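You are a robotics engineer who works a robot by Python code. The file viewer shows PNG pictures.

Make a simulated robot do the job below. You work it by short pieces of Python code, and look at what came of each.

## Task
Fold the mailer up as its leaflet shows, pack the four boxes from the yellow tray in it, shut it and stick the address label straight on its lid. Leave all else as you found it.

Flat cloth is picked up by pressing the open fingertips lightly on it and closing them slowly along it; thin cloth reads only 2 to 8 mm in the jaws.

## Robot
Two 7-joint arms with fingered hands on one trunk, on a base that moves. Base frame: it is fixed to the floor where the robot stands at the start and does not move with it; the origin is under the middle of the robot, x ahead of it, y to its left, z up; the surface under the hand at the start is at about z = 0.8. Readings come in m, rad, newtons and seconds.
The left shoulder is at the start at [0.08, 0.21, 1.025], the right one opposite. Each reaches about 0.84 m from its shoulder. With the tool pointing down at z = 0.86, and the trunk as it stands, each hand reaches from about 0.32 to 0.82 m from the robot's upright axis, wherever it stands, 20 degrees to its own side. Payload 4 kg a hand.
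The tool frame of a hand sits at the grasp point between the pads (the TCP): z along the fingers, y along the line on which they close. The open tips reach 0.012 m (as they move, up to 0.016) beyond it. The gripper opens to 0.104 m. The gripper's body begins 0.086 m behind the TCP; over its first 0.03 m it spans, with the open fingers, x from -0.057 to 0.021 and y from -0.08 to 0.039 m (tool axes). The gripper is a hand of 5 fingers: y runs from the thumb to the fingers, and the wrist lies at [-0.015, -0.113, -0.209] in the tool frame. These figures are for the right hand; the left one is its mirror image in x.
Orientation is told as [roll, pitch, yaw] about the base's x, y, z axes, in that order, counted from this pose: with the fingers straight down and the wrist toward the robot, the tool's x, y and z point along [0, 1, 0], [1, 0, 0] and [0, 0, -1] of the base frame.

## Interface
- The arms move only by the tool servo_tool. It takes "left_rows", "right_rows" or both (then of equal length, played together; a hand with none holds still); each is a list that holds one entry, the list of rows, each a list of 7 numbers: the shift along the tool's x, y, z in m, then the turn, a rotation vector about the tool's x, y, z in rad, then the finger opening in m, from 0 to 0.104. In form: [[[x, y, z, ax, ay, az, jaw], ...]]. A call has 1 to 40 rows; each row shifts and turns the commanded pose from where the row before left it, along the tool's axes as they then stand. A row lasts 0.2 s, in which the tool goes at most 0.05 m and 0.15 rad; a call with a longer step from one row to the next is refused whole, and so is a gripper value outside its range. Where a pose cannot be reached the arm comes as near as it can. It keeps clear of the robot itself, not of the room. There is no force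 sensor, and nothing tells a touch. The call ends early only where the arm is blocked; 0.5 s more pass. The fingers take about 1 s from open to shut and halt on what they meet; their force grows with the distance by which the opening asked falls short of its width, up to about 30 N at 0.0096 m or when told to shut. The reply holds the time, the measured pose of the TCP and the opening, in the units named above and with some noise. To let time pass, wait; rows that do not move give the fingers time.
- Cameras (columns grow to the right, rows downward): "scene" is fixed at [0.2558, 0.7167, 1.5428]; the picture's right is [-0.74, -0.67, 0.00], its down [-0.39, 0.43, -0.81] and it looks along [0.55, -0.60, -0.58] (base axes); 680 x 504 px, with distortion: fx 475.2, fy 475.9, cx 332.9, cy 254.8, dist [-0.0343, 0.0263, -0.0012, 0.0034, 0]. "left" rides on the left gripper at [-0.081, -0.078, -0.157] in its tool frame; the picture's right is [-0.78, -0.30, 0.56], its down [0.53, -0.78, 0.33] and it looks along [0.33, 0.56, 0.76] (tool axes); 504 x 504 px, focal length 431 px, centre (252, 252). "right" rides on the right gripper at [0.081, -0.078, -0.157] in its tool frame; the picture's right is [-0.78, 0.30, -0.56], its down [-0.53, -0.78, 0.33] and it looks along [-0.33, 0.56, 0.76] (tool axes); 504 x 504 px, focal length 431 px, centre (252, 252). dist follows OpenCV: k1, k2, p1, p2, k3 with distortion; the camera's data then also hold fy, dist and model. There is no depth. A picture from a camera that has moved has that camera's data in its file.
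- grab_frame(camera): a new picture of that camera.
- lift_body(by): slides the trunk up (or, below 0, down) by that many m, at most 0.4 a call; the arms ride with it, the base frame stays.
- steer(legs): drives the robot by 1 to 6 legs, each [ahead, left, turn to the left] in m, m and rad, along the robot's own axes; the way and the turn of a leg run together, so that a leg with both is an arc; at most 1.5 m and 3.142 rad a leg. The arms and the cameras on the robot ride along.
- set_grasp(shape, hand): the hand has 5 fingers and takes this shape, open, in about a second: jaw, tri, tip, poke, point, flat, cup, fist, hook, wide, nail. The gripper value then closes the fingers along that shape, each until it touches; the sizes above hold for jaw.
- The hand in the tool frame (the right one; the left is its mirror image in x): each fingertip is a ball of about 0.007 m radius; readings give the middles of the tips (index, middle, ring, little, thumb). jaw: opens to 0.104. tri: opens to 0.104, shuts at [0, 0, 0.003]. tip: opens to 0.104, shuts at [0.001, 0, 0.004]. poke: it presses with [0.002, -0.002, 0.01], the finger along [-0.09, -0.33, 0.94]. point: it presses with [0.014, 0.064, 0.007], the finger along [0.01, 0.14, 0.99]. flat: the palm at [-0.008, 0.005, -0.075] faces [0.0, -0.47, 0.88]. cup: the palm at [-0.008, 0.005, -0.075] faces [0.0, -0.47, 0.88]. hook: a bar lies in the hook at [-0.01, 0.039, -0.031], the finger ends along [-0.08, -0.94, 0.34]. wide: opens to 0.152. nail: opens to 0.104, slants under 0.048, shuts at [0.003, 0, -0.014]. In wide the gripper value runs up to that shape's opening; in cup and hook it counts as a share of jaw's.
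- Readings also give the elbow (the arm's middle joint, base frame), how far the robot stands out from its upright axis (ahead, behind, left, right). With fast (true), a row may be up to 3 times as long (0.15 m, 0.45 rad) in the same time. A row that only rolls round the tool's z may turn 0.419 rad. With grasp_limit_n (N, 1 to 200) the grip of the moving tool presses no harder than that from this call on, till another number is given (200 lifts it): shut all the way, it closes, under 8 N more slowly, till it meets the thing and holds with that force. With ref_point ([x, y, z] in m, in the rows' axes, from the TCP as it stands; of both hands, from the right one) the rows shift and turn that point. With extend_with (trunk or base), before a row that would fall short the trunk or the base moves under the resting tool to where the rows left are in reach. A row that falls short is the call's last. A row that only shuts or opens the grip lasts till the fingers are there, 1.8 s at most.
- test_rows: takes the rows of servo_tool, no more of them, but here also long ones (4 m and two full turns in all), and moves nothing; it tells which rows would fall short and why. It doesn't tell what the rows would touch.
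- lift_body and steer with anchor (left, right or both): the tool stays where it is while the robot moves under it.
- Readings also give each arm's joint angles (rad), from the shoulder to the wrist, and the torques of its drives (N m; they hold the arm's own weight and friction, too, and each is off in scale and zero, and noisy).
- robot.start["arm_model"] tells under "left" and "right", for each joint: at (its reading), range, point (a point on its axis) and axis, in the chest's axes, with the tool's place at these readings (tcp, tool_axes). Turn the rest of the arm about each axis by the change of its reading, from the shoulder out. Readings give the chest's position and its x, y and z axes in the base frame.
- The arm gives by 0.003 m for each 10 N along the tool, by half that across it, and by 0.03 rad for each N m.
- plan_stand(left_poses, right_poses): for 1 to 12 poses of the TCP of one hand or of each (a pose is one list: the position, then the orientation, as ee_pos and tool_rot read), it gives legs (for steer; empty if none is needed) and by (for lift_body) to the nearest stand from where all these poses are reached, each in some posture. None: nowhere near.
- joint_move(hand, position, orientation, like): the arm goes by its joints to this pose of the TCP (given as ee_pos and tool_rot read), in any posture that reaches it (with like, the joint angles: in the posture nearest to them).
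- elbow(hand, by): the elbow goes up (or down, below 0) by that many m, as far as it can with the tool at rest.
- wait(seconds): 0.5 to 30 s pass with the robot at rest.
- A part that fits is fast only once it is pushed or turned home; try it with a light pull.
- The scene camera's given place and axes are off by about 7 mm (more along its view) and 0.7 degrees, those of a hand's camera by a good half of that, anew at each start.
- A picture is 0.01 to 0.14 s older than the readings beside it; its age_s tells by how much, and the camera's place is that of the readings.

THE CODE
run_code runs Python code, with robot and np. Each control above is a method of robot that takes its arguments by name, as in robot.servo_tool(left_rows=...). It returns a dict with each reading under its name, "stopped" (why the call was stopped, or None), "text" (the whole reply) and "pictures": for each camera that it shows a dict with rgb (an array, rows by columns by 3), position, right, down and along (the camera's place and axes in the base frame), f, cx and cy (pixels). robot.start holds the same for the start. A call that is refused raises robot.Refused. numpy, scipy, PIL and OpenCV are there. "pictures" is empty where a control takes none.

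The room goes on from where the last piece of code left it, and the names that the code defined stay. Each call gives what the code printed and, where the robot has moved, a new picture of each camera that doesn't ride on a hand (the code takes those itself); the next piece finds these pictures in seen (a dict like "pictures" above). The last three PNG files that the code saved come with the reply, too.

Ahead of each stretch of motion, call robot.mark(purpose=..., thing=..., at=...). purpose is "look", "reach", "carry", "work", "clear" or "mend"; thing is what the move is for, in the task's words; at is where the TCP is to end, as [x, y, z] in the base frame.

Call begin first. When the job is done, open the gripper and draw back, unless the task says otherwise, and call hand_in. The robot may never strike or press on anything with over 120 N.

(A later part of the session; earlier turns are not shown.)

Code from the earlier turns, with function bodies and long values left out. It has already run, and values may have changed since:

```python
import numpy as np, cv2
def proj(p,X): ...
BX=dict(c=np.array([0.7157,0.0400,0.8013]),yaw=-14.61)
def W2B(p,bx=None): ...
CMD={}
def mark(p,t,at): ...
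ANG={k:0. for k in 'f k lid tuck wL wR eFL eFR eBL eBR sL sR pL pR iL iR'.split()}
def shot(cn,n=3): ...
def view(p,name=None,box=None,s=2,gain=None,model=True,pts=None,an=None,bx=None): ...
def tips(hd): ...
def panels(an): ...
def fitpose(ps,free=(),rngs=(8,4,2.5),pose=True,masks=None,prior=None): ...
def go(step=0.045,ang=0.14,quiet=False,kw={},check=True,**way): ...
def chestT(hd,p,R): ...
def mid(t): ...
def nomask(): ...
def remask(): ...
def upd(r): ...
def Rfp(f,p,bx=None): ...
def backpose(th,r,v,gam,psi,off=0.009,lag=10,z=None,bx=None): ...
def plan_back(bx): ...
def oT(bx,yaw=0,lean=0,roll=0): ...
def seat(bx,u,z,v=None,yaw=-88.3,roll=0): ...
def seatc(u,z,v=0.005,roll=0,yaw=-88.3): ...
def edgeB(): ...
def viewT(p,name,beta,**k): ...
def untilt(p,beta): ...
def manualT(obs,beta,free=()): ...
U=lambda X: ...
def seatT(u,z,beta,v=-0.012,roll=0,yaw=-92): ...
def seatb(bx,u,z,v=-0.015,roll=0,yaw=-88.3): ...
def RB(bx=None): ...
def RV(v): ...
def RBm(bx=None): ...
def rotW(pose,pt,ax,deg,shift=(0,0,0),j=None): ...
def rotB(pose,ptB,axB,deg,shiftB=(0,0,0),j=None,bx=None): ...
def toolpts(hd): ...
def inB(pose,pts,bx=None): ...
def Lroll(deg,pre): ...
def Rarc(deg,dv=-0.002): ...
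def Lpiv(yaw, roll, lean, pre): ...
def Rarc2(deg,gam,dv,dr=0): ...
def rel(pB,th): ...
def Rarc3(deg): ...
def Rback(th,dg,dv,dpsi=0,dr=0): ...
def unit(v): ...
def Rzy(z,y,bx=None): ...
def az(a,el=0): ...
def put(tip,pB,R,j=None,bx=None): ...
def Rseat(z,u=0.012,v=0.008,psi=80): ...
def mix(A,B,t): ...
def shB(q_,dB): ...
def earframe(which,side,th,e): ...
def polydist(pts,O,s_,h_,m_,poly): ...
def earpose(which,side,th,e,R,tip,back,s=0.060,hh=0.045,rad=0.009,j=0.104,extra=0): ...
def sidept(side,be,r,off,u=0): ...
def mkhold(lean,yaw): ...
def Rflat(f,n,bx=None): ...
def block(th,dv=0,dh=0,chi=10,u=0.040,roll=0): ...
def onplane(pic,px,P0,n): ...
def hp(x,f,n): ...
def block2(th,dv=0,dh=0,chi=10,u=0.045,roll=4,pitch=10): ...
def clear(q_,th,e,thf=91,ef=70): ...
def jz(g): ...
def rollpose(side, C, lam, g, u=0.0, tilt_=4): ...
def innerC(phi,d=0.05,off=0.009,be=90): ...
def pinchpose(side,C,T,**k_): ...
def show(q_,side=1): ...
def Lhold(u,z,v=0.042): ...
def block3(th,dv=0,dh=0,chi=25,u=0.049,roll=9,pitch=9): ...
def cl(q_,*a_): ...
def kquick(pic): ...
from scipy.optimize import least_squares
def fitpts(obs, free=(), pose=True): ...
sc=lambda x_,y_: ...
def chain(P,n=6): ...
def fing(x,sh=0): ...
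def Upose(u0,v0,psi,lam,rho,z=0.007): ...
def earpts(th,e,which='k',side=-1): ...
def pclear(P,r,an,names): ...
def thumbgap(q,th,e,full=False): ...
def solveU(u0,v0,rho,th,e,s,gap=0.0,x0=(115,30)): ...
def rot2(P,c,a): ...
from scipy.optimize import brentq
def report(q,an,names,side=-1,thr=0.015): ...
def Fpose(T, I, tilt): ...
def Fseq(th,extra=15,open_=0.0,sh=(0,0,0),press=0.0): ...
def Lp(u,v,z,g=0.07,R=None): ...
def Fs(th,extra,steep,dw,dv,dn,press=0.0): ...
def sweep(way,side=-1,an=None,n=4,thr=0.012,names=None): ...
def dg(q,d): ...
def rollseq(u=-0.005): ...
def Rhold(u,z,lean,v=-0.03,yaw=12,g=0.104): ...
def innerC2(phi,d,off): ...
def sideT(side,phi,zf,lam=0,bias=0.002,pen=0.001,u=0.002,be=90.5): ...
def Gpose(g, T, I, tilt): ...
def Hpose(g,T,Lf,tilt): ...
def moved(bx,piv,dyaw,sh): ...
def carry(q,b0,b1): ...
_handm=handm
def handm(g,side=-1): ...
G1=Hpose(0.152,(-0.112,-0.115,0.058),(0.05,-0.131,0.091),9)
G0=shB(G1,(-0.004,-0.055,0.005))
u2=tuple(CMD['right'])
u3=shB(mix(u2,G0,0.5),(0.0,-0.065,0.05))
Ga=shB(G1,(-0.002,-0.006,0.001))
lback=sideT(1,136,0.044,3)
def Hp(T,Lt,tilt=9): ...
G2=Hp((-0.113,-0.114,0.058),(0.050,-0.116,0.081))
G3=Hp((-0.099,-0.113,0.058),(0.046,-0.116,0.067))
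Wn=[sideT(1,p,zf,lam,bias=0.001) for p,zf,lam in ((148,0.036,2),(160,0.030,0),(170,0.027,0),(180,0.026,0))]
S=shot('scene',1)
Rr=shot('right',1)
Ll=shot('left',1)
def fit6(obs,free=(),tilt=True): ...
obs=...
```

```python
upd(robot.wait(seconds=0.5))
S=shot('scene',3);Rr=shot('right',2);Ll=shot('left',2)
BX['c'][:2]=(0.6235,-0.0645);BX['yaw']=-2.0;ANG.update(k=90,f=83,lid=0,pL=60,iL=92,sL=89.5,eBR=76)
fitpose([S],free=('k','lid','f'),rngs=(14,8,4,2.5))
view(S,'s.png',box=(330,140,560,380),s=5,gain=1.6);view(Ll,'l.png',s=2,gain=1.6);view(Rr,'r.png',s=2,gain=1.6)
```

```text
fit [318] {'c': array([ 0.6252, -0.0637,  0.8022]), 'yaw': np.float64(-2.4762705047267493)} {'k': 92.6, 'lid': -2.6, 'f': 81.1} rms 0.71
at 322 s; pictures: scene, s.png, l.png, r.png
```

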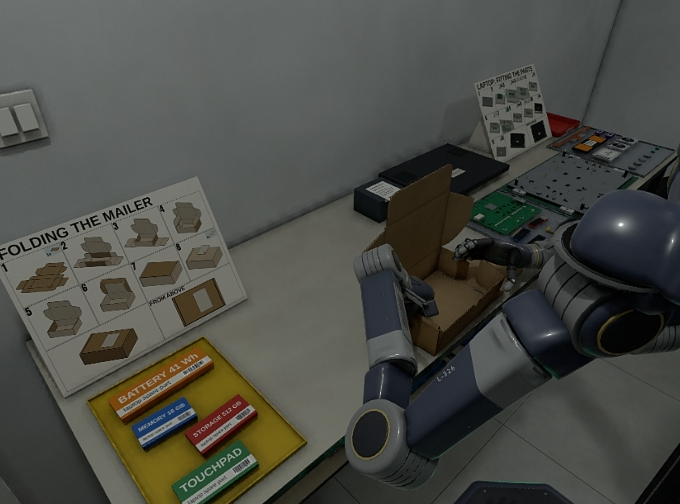

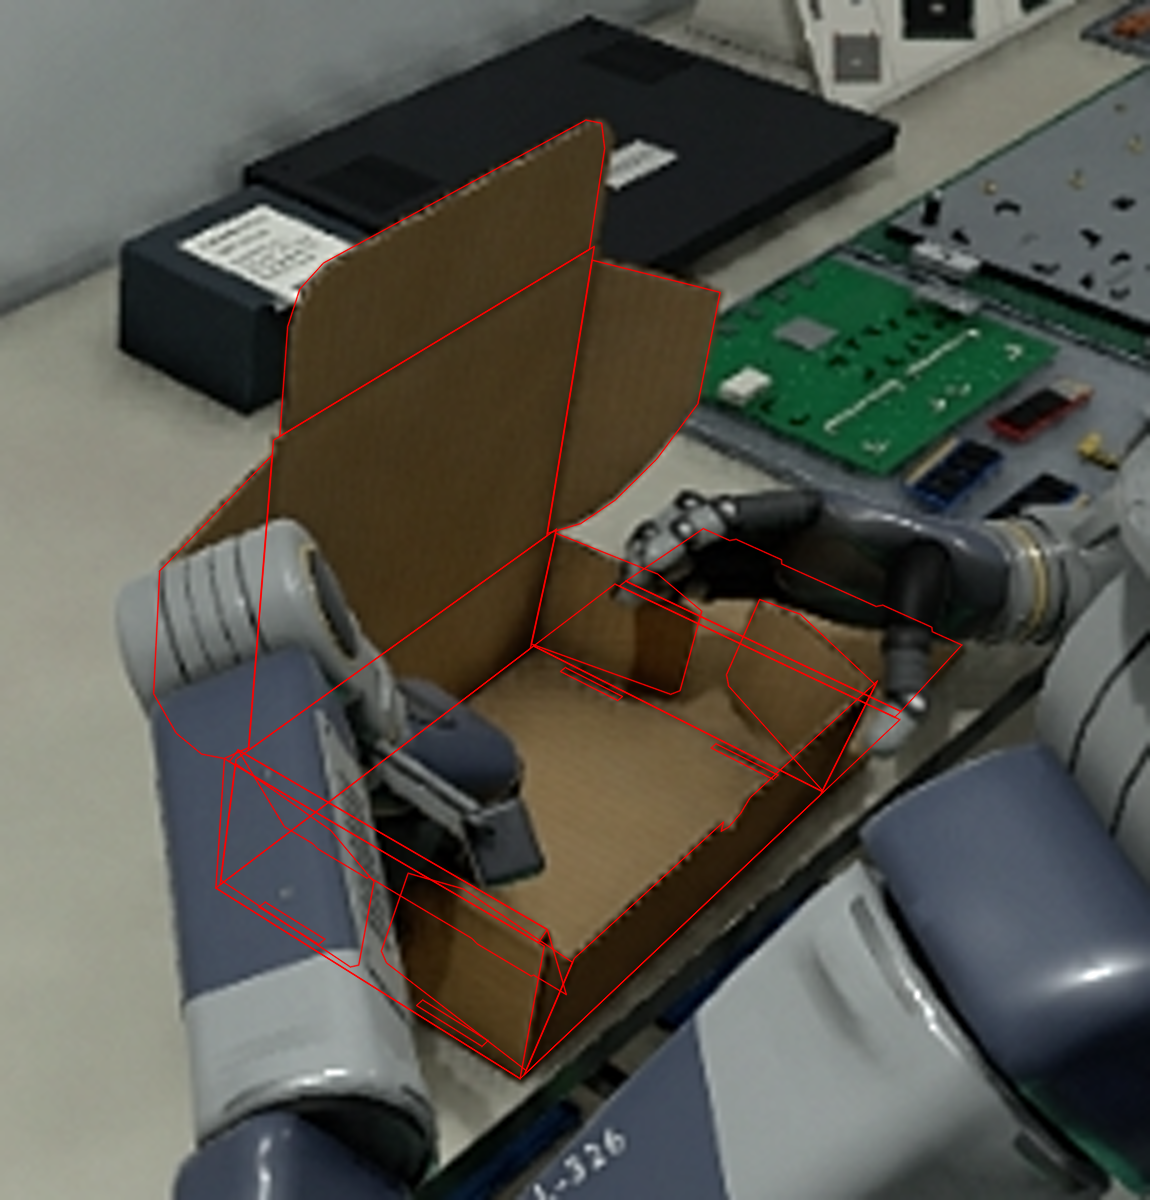

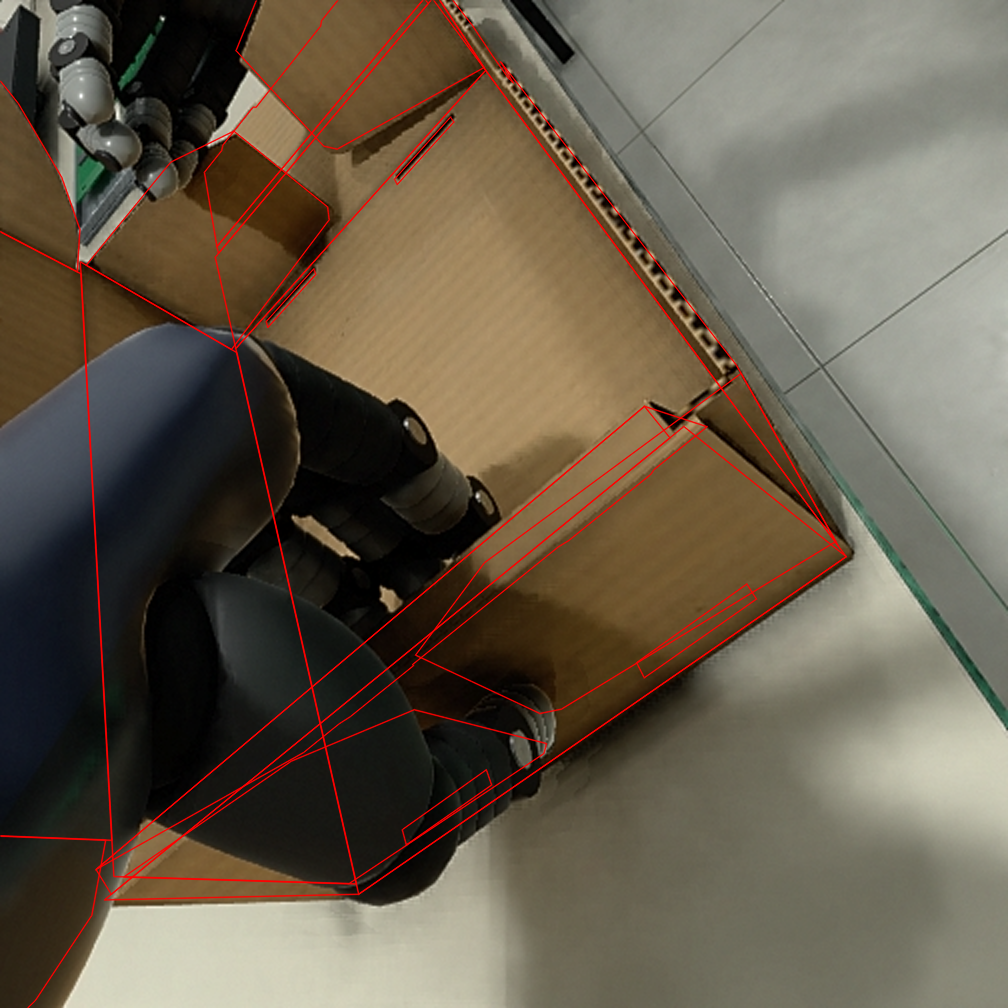

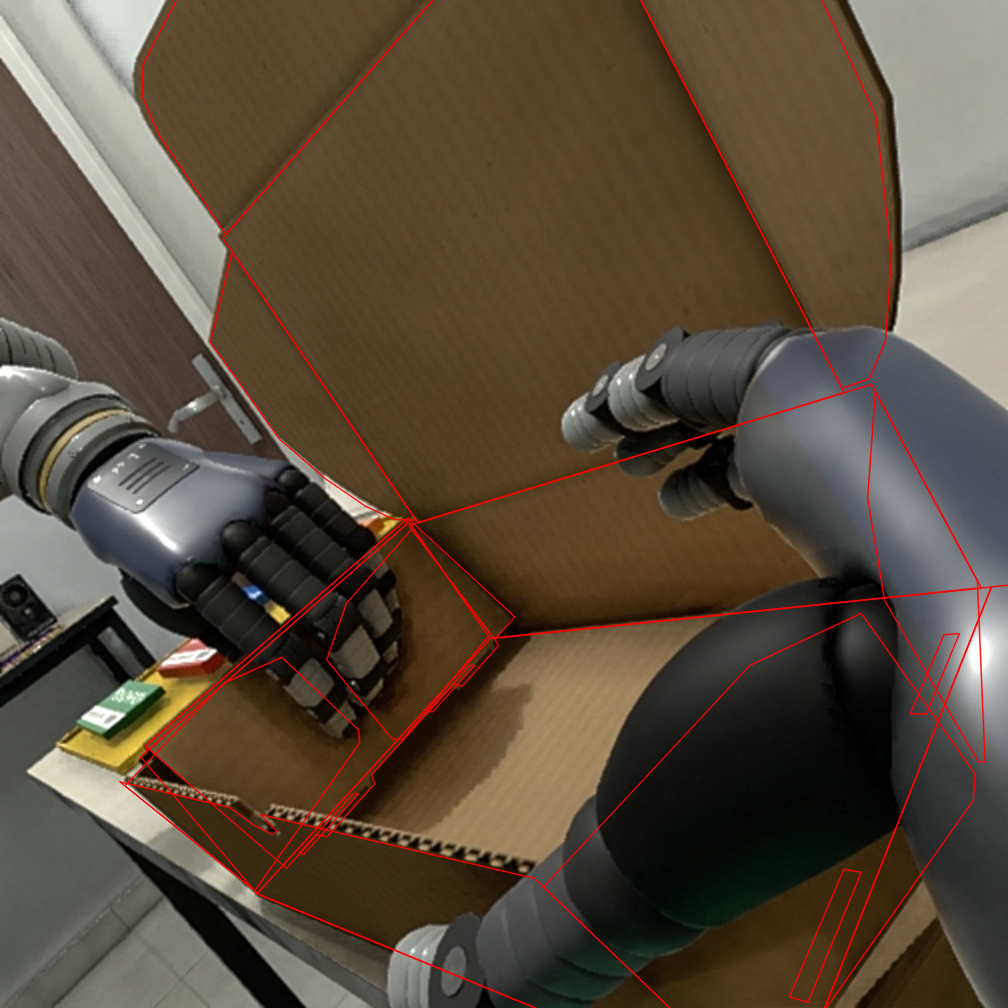

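```python
print(np.round([W2B(p) for p in tips('right')],4),np.round(toolpts('right'),4))
lback=sideT(1,136,0.044,3)
qc=tuple(CMD['right'])
J0=shB(qc,(0,0,0.016));J0=(J0[0],J0[1],0.14)
J1=Hp((-0.114,-0.118,0.058),(0.052,-0.116,0.090))
J2=Hp((-0.114,-0.118,0.058),(0.051,-0.116,0.080))
J3=Hp((-0.116,-0.117,0.055),(0.043,-0.116,0.061))
an0=dict(ANG,k=84,f=82)
print([round(q[2],3) for q in (J1,J2,J3)],report(J2,an0,['k','lid','wR','eBR','eFR','f']),'|',report(J3,dict(ANG,k=92,f=82),['k','lid','wR','eBR','eFR','f']))
mark('mend','back wall',J3[0])
go(right=[J0,J1,J2,J3],left=[None,lback,None,None],step=[0.008,0.008,0.005,0.005],ang=0.05)
print(np.round([W2B(p) for p in tips('right')],4));print(np.round([W2B(p) for p in tips('left')],4))
S=shot('scene',1);Ll=shot('left',1)
view(S,'s.png',box=(330,140,560,380),s=5,gain=1.6);view(Ll,'l.png',s=2,gain=1.6)
```

```text
[[ 0.0077 -0.0866  0.1131]
 [ 0.0173 -0.0903  0.099 ]
 [ 0.022  -0.0917  0.0831]
 [ 0.0251 -0.1148  0.0726]
 [-0.1044 -0.0975  0.0653]] [[ 0.0065  0.0643 -0.0018]
 [-0.0104  0.0681 -0.0036]
 [-0.027   0.067  -0.0026]
 [-0.0409  0.064  -0.0239]
 [ 0.0001 -0.0579  0.0003]]
[0.152, 0.152, 0.143] r[eBR:10@9] l[eBR:0@5] t[eFR:2@4 f:2@4] | r[eBR:0@9] l[eBR:-6@5] t[eFR:3@4 f:3@4] palm[eFR:13@9]
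left B [-0.0114  0.1055  0.0501] err mm [-1.9 -1.1  1. ] rot [-0.1 -0.2  0.2] gap 0.0443 q [ 0.9   0.78 -1.48  1.74  1.25 -1.21 -0.85]
right B [-0.0419 -0.0934  0.0803] err mm [0.8 0.2 3.3] rot [-0.2  0.5 -0.3] gap 0.1454 q [ 1.48  0.12 -1.02  1.33  1.7  -1.64 -0.51]
t 325.4 stopped None base [0.1974, 0.0248, -0.103] chest [0.2031, 0.0263, 1.2035]
[[ 0.0297 -0.0899  0.1088]
 [ 0.037  -0.0905  0.0941]
 [ 0.043  -0.0957  0.0778]
 [ 0.0457 -0.118   0.0654]
 [-0.1158 -0.118   0.0595]]
[[-0.0164  0.0747  0.0475]
 [ 0.      0.0777  0.0485]
 [ 0.0156  0.0772  0.0541]
 [ 0.0296  0.0741  0.0668]
 [-0.0116  0.1371  0.0453]]
at 325 s; pictures: scene, s.png, l.png
```

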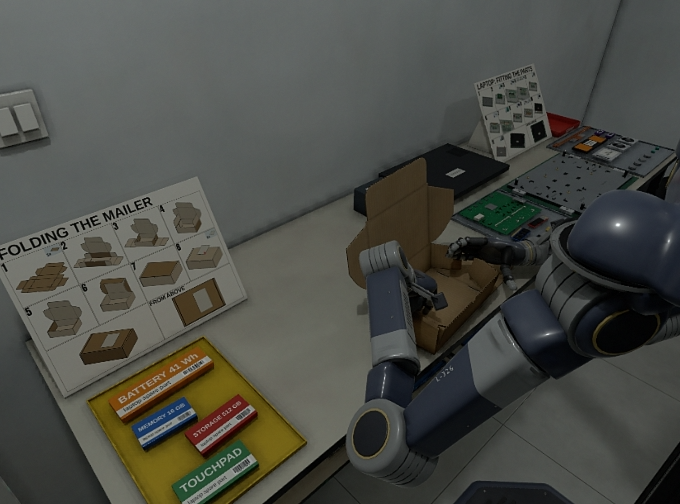

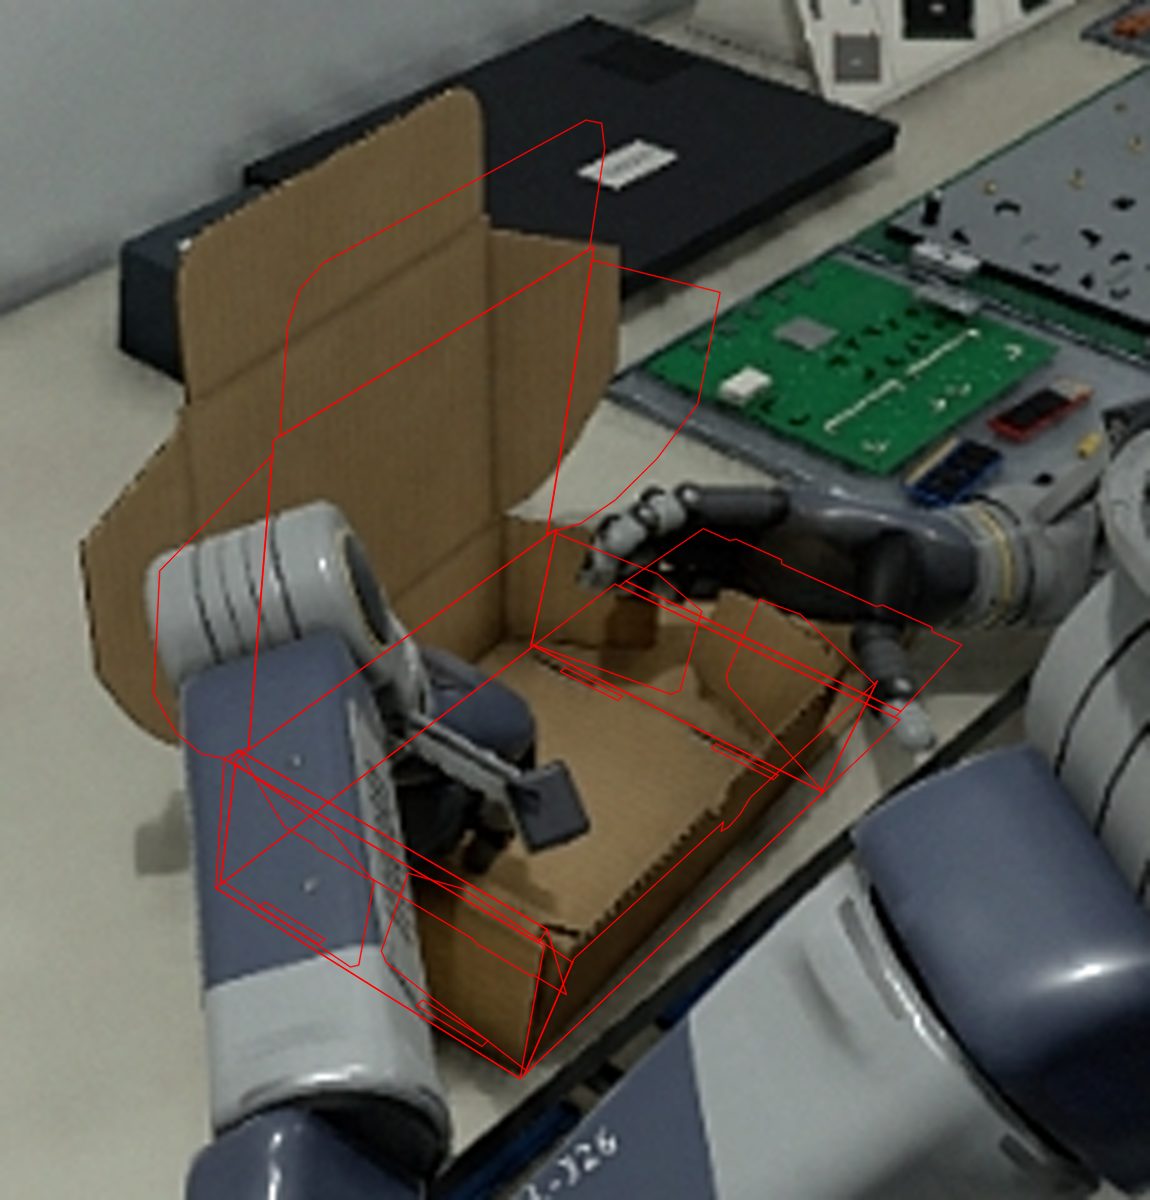

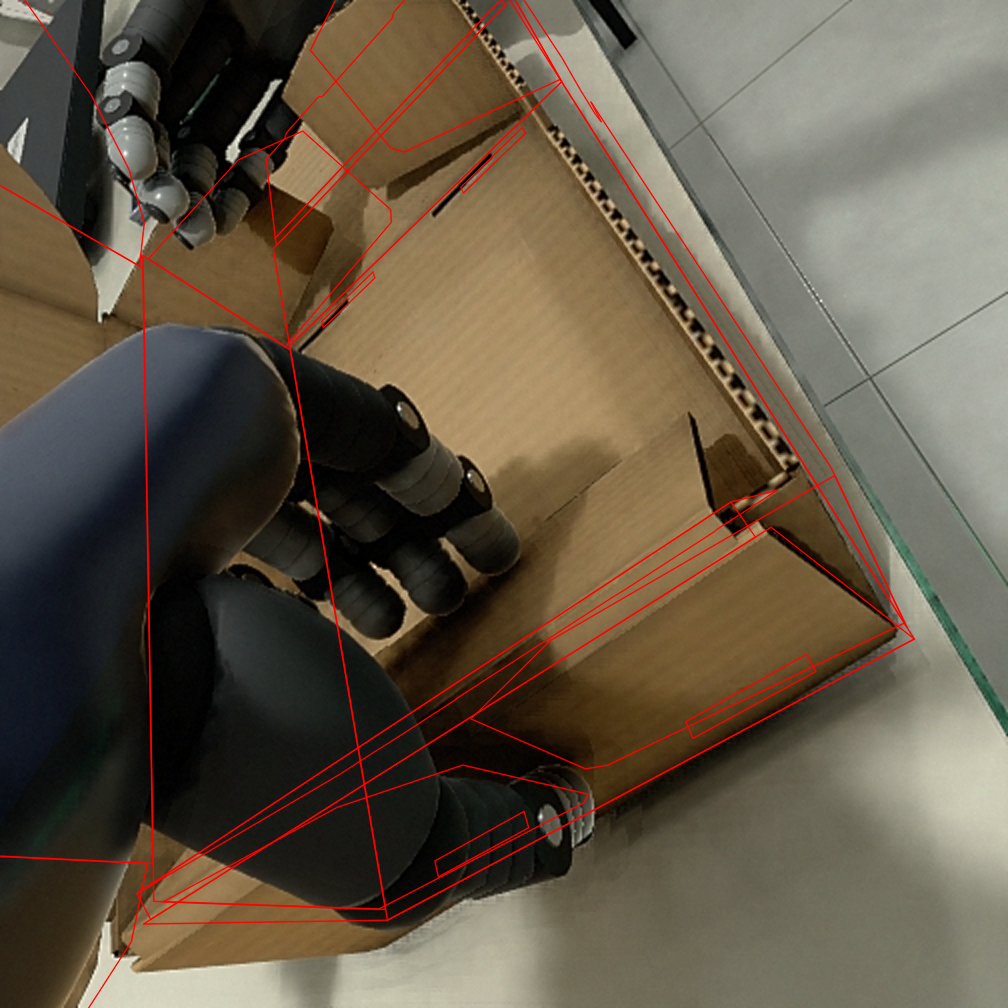

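```python
S=shot('scene',3);Rr=shot('right',2);Ll=shot('left',2)
BX['c'][:2]=(0.632,-0.062);BX['yaw']=1.0;ANG.update(k=83,f=82,lid=-3,pL=52,iL=80,sL=89.5,eBR=74)
fitpose([S],free=('k','lid','f'),rngs=(14,8,4))
fitpose([S,Rr,Ll],free=('k','lid','f','eBR','eFR','iL'),rngs=(6,3,2.5))
view(S,'s.png',box=(330,140,560,380),s=5,gain=1.6);view(Ll,'l.png',s=2,gain=1.6);view(Rr,'r.png',s=2,gain=1.6)
print(np.round([W2B(p) for p in tips('right')],4));print(np.round([W2B(p) for p in tips('left')],4))
```

```text
fit [379] {'c': array([ 0.6348, -0.0641,  0.8022]), 'yaw': np.float64(0.2736129989263311)} {'k': 83.6, 'lid': -3.9, 'f': 80.9} rms 0.65
fit [323, 184, 112] {'c': array([ 0.6351, -0.0637,  0.8022]), 'yaw': np.float64(0.5192772142134678)} {'k': 83.2, 'lid': -2.7, 'f': 81.0, 'eBR': 67.3, 'eFR': 72.5, 'iL': 81.0} rms 0.9
[[ 0.015  -0.0912  0.1088]
 [ 0.0222 -0.0923  0.0941]
 [ 0.028  -0.0977  0.0778]
 [ 0.0296 -0.1202  0.0654]
 [-0.1317 -0.1117  0.0595]]
[[-0.0224  0.0755  0.0475]
 [-0.0059  0.0777  0.0485]
 [ 0.0096  0.0763  0.0541]
 [ 0.0235  0.0725  0.0668]
 [-0.0143  0.1376  0.0453]]
at 325 s; pictures: s.png, l.png, r.png
```

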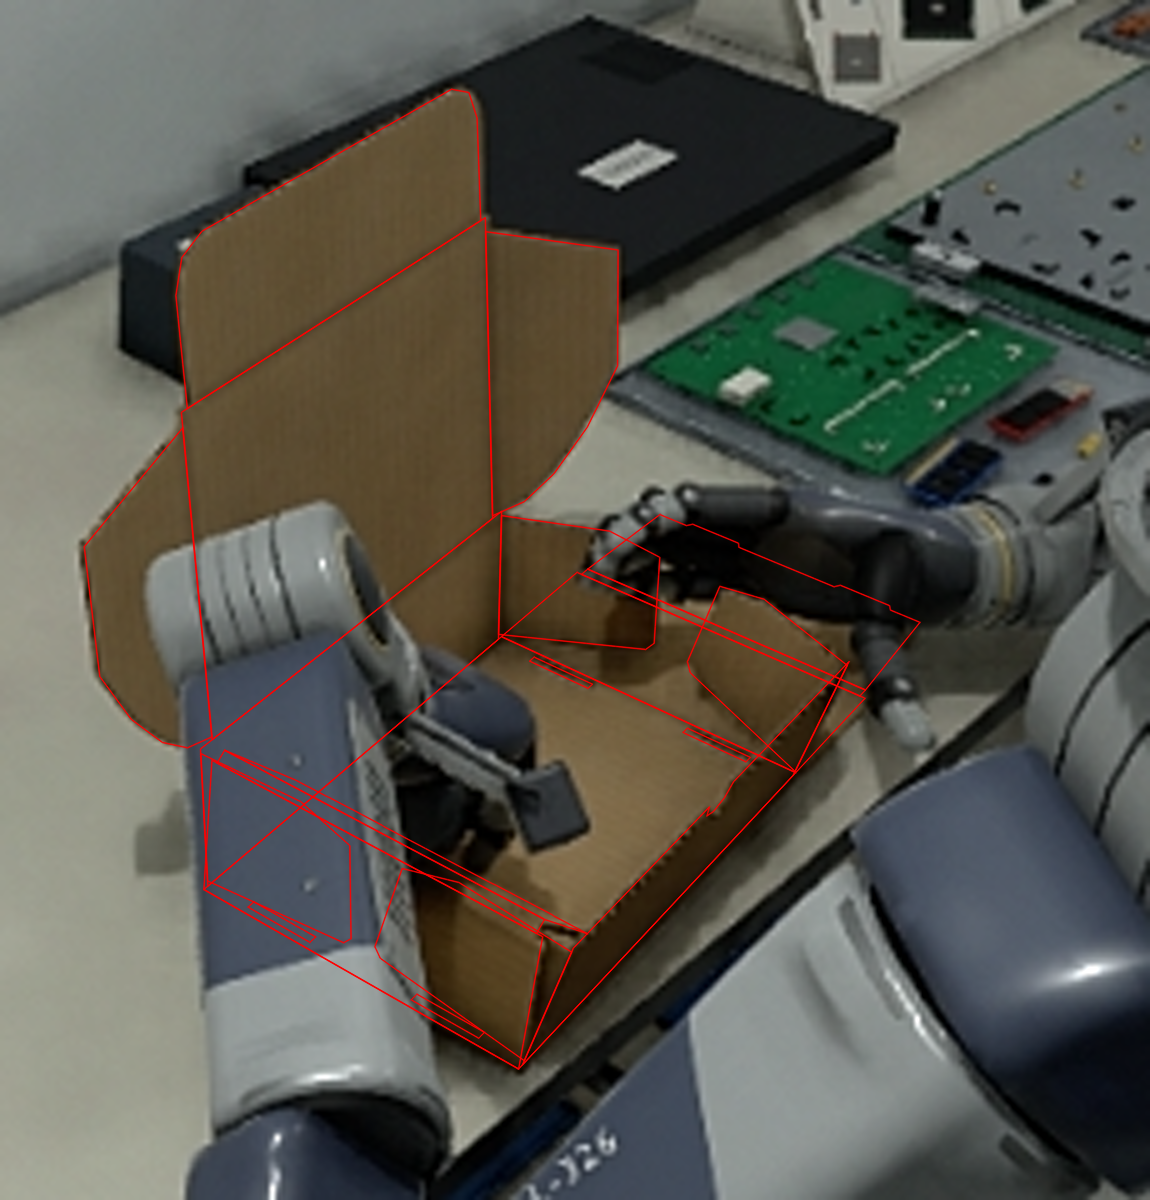

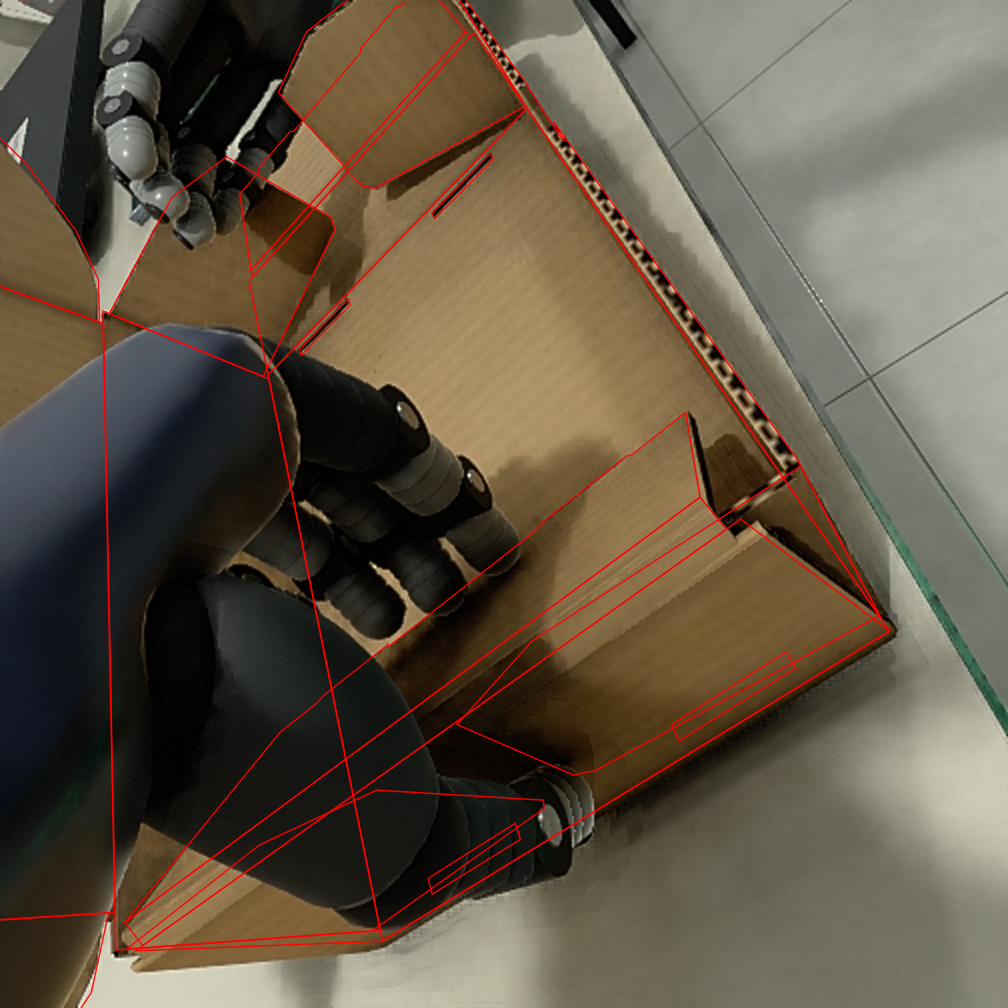

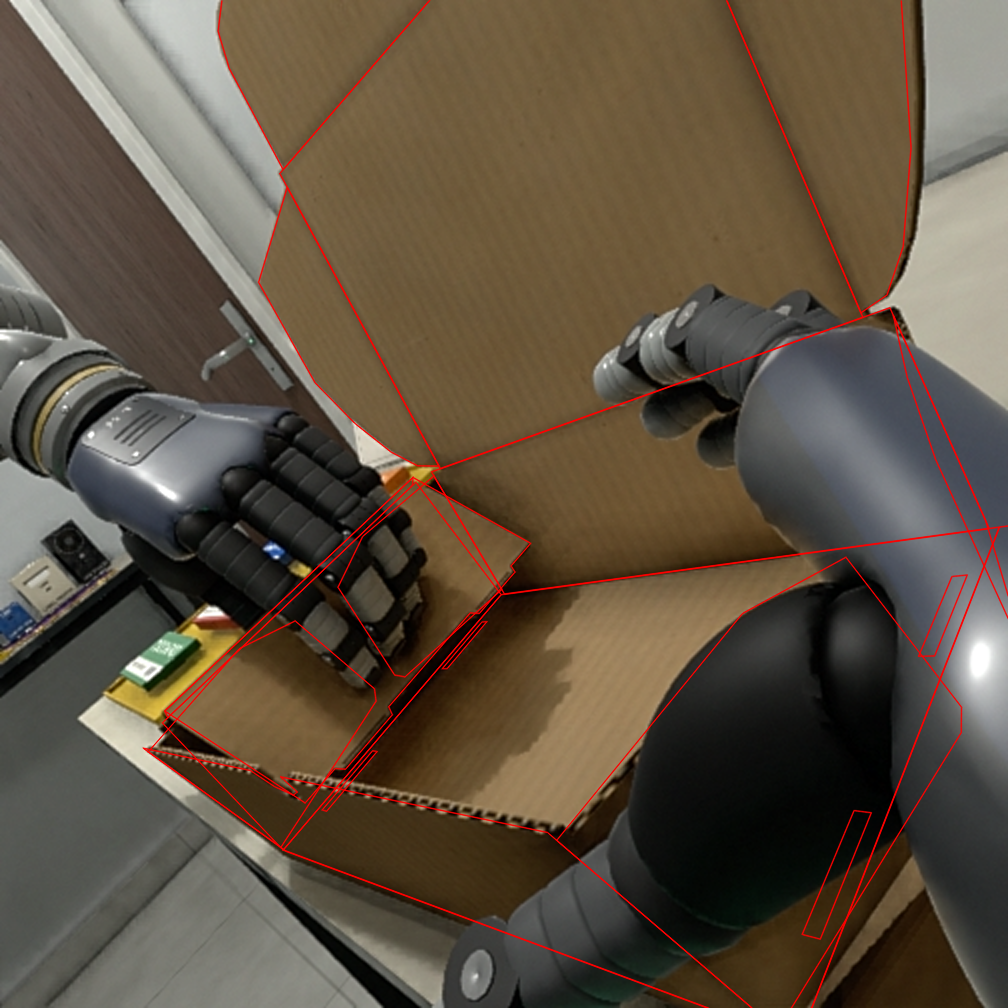

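```python
ANG.update(eBR=69)
qc=tuple(CMD['right'])
J0=shB(qc,(-0.003,-0.004,0.030));J0=(J0[0],J0[1],0.152)
Jm=Hp((-0.112,-0.142,0.062),(0.05,-0.122,0.095),7)
J1=Hp((-0.097,-0.142,0.060),(0.067,-0.121,0.090),7)
J2=Hp((-0.097,-0.142,0.058),(0.067,-0.121,0.081),7)
J3=Hp((-0.108,-0.140,0.052),(0.056,-0.121,0.068),7)
J4=Hp((-0.109,-0.138,0.046),(0.055,-0.121,0.057),7)
nm=['k','lid','wR','eBR','eFR','f']
for q,k_ in ((Jm,83),(J1,83),(J2,83),(J3,92)): print(round(q[2],3),report(q,dict(ANG,k=k_),nm))
go(right=[J0,Jm,J1,J2,J3,J4],step=[0.015,0.02,0.015,0.006,0.005,0.005],ang=0.06)
print(np.round([W2B(p) for p in tips('right')],4));print(np.round(toolpts('right'),4))
S=shot('scene',1);Ll=shot('left',1);ANG.update(k=92)
view(S,'s.png',box=(330,140,560,380),s=5,gain=1.6);view(Ll,'l.png',s=2,gain=1.6)
```

```text
0.152 l[eBR:14@5]
0.152 r[wR:10@8] l[wR:1@5 eBR:10@3] t[eFR:13@0 f:13@0]
0.152 r[wR:8@8 eBR:10@10] l[wR:3@4 eBR:1@3] t[eFR:13@0 f:13@0]
0.151 m[wR:11@8] r[wR:6@8 eBR:5@9] l[wR:9@4 eBR:-7@3]
left B [-0.0169  0.1063  0.0504] err mm [-3.1 -0.7  1.3] rot [-0.  -0.2  0.3] gap 0.0441 q [ 0.9   0.78 -1.48  1.74  1.25 -1.21 -0.85]
right B [-0.0374 -0.107   0.0797] err mm [-1.3 -2.3  8.9] rot [-0.4 -3.2 -0.2] gap 0.1516 q [ 1.15  0.39 -0.98  1.06  2.   -1.63 -0.67]
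t 328.8 stopped None base [0.1973, 0.0248, -0.103] chest [0.2004, 0.0271, 1.2033]
[[ 0.0365 -0.0987  0.1173]
 [ 0.0426 -0.0992  0.1024]
 [ 0.0511 -0.1027  0.0874]
 [ 0.0584 -0.1268  0.0728]
 [-0.1083 -0.1428  0.0516]]
[[ 0.0059  0.0819 -0.0138]
 [-0.0102  0.0818 -0.0133]
 [-0.0275  0.083  -0.0162]
 [-0.0452  0.0779 -0.0387]
 [ 0.     -0.083  -0.0148]]
at 329 s; pictures: scene, s.png, l.png
```

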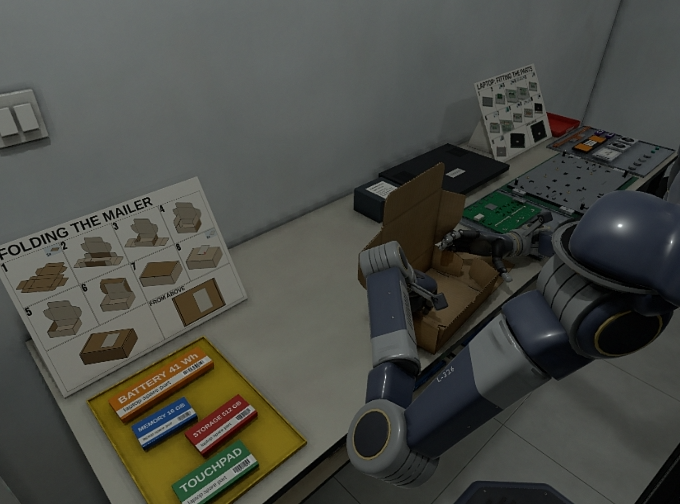

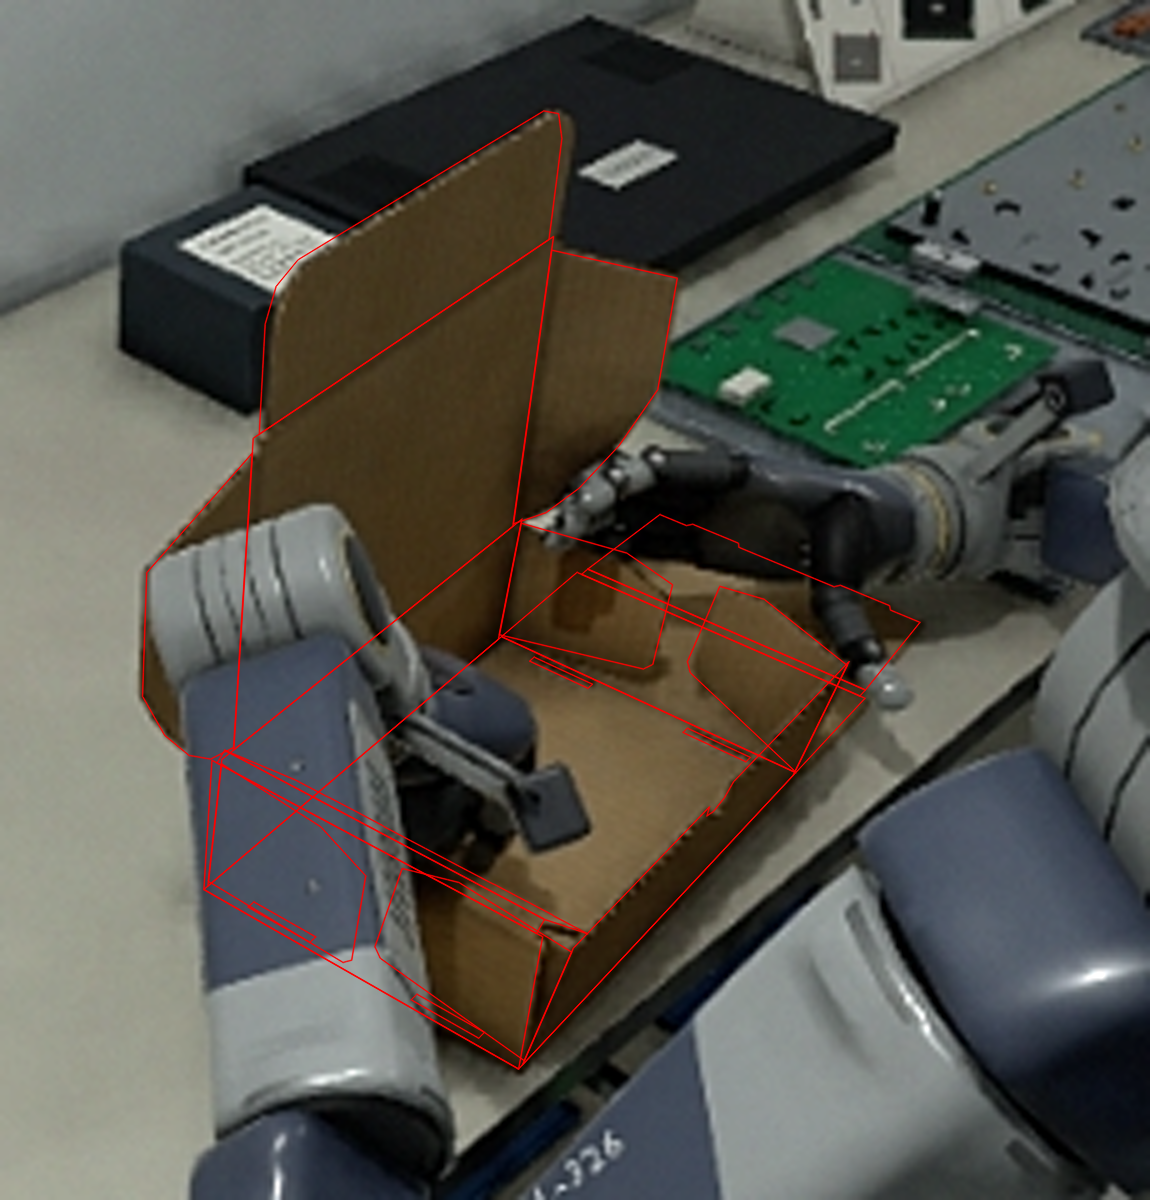

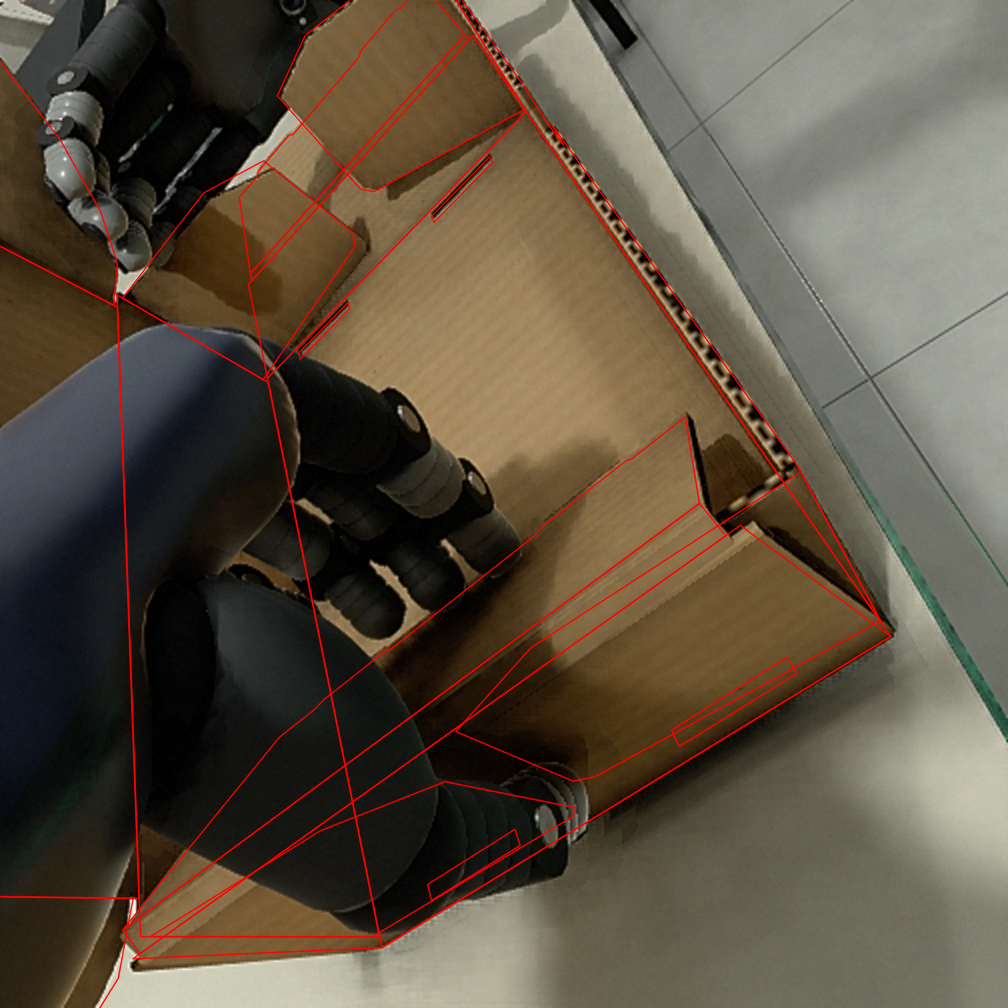

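```python
qc=tuple(CMD['right'])
K1=rotB(qc,(0.057,-0.127,0.07),(0,0,1),-9,shiftB=(0,0.001,-0.003),j=0.152)
K2=dg(K1,-0.013)
mark('work','front wall',K2[0])
go(right=[K1,K2],step=0.004,ang=0.04)
print(np.round([W2B(p) for p in tips('right')],4));print(np.round(toolpts('right'),4))
S=shot('scene',1);Ll=shot('left',1);ANG.update(k=93,f=90)
view(S,'s.png',box=(330,140,560,380),s=5,gain=1.6);view(Ll,'l.png',s=2,gain=1.6)
```

```text
left B [-0.0172  0.1063  0.0506] err mm [-3.4 -0.7  1.5] rot [-0.  -0.2  0.3] gap 0.0449 q [ 0.9   0.78 -1.48  1.74  1.25 -1.21 -0.85]
right B [-0.027  -0.093   0.0796] err mm [-1.8 -4.3  9.7] rot [-1.2 -3.4 -0.2] gap 0.1489 q [ 1.26  0.24 -0.98  1.2   1.88 -1.52 -0.64]
t 330.9 stopped None base [0.1973, 0.0248, -0.103] chest [0.2007, 0.0271, 1.2033]
[[ 0.0449 -0.0945  0.1162]
 [ 0.0525 -0.0972  0.1012]
 [ 0.0557 -0.098   0.0847]
 [ 0.0594 -0.1219  0.0747]
 [-0.1    -0.1157  0.0504]]
[[ 0.0056  0.0796 -0.0119]
 [-0.0114  0.0807 -0.0126]
 [-0.0278  0.0775 -0.0109]
 [-0.0414  0.0743 -0.033 ]
 [-0.0015 -0.0807 -0.0131]]
at 331 s; pictures: scene, s.png, l.png
```

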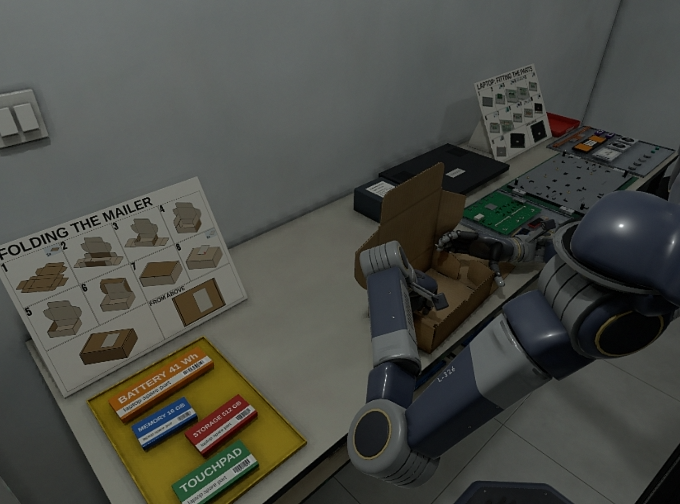

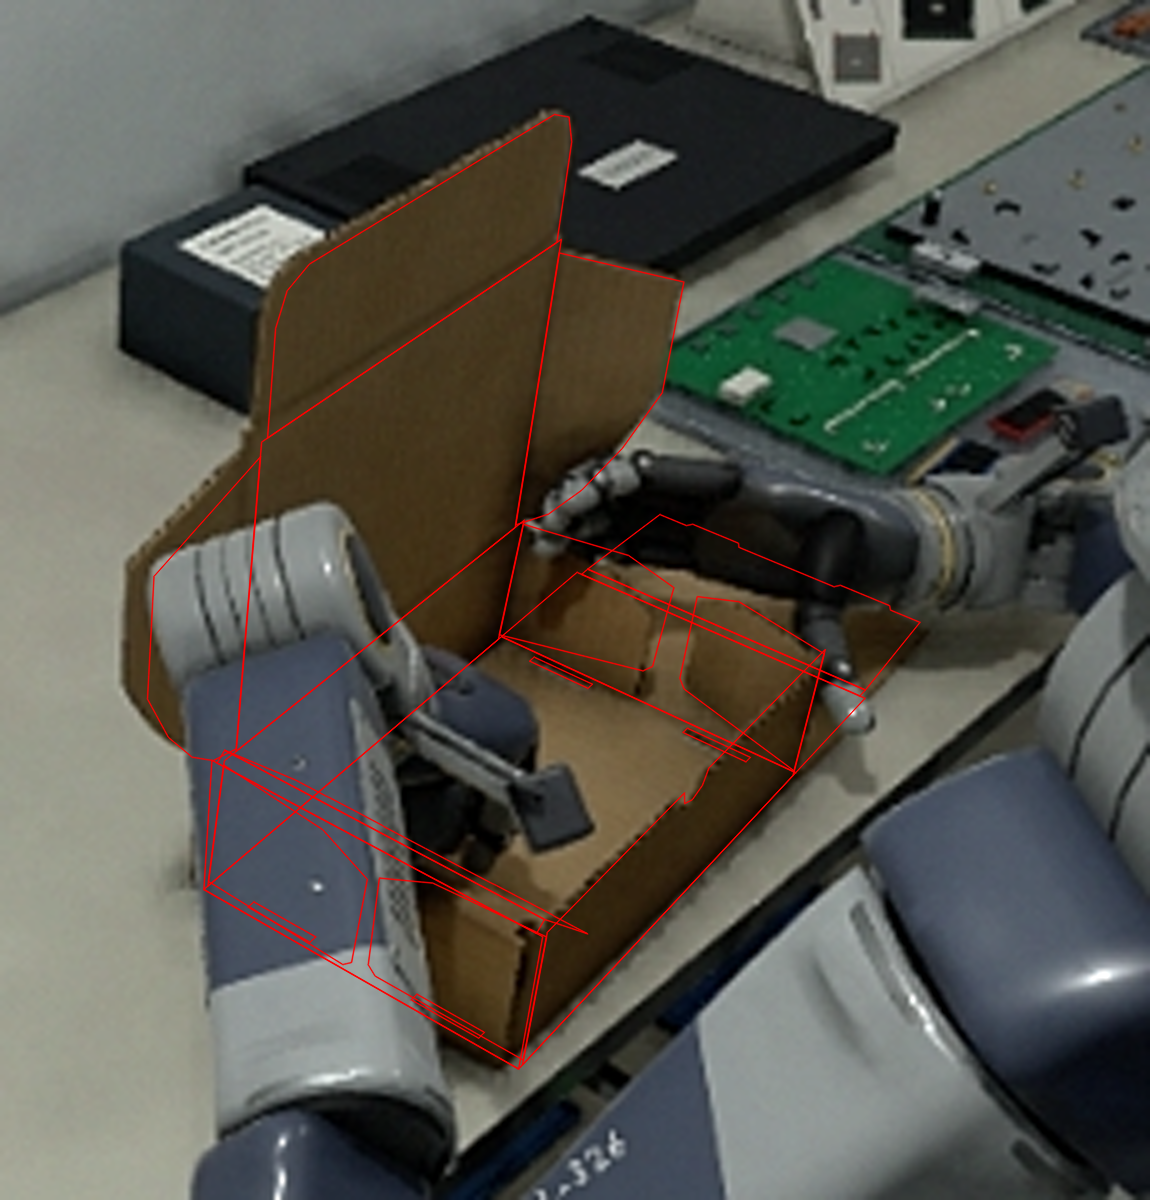

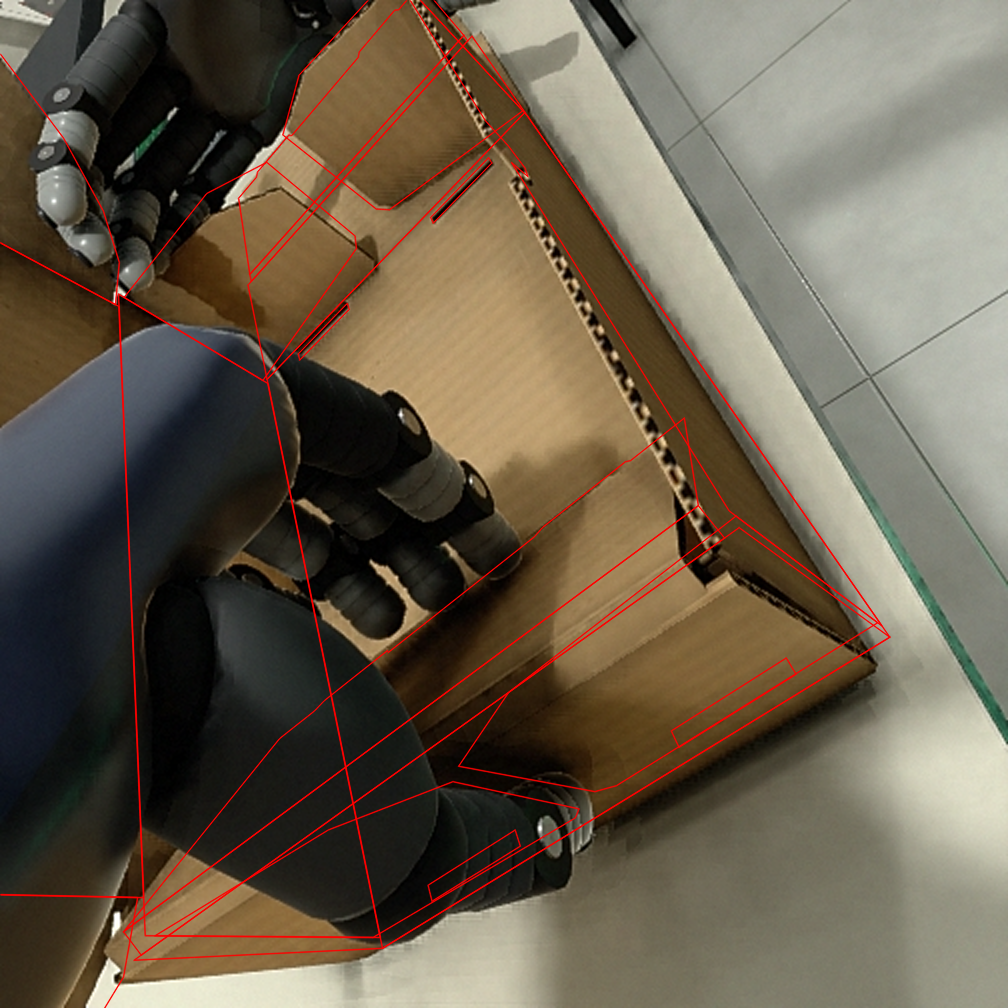

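```python
BX['c'][:2]=(0.6385,-0.0628);BX['yaw']=-1.0
Wn=[sideT(1,p,zf,lam,bias=0.001,u=0.0) for p,zf,lam in ((148,0.036,2),(160,0.030,0),(170,0.027,0),(180,0.026,0))]
Wn[-1]=(Wn[-1][0],Wn[-1][1],0.001)
mark('work','left inner side wall',Wn[-1][0])
go(left=Wn,step=0.005,ang=0.05)
print(np.round([W2B(p) for p in tips('right')],4));print(np.round([W2B(p) for p in tips('left')],4))
S=shot('scene',1);Rr=shot('right',1);Ll=shot('left',1)
ANG.update(k=92,f=90,pL=90,iL=90,sL=90)
view(S,'s.png',box=(330,140,560,380),s=5,gain=1.6);view(Ll,'l.png',s=2,gain=1.6);view(Rr,'r.png',s=2,gain=1.6,model=False)
```

```text
left B [-0.0125  0.1238  0.0373] err mm [-1.2  1.2  7.8] rot [-0.5 -0.3  0.4] gap 0.0155 q [ 0.92  0.79 -1.5   1.7   1.22 -1.21 -0.86]
right B [-0.0282 -0.0946  0.0796] err mm [-1.8 -4.3  9.7] rot [-1. -3.  0.] gap 0.1461 q [ 1.25  0.25 -0.98  1.19  1.89 -1.52 -0.64]
t 333.0 stopped None base [0.1974, 0.0247, -0.103] chest [0.1989, 0.0257, 1.204]
[[ 0.0422 -0.0928  0.1144]
 [ 0.0502 -0.0954  0.0998]
 [ 0.0532 -0.0966  0.0829]
 [ 0.0591 -0.1208  0.0739]
 [-0.1    -0.1175  0.0521]]
[[-0.0178  0.1147  0.0344]
 [-0.0013  0.113   0.0373]
 [ 0.0146  0.1119  0.0398]
 [ 0.0297  0.1109  0.0525]
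 [-0.0143  0.132   0.0387]]
at 333 s; pictures: scene, s.png, l.png, r.png
```

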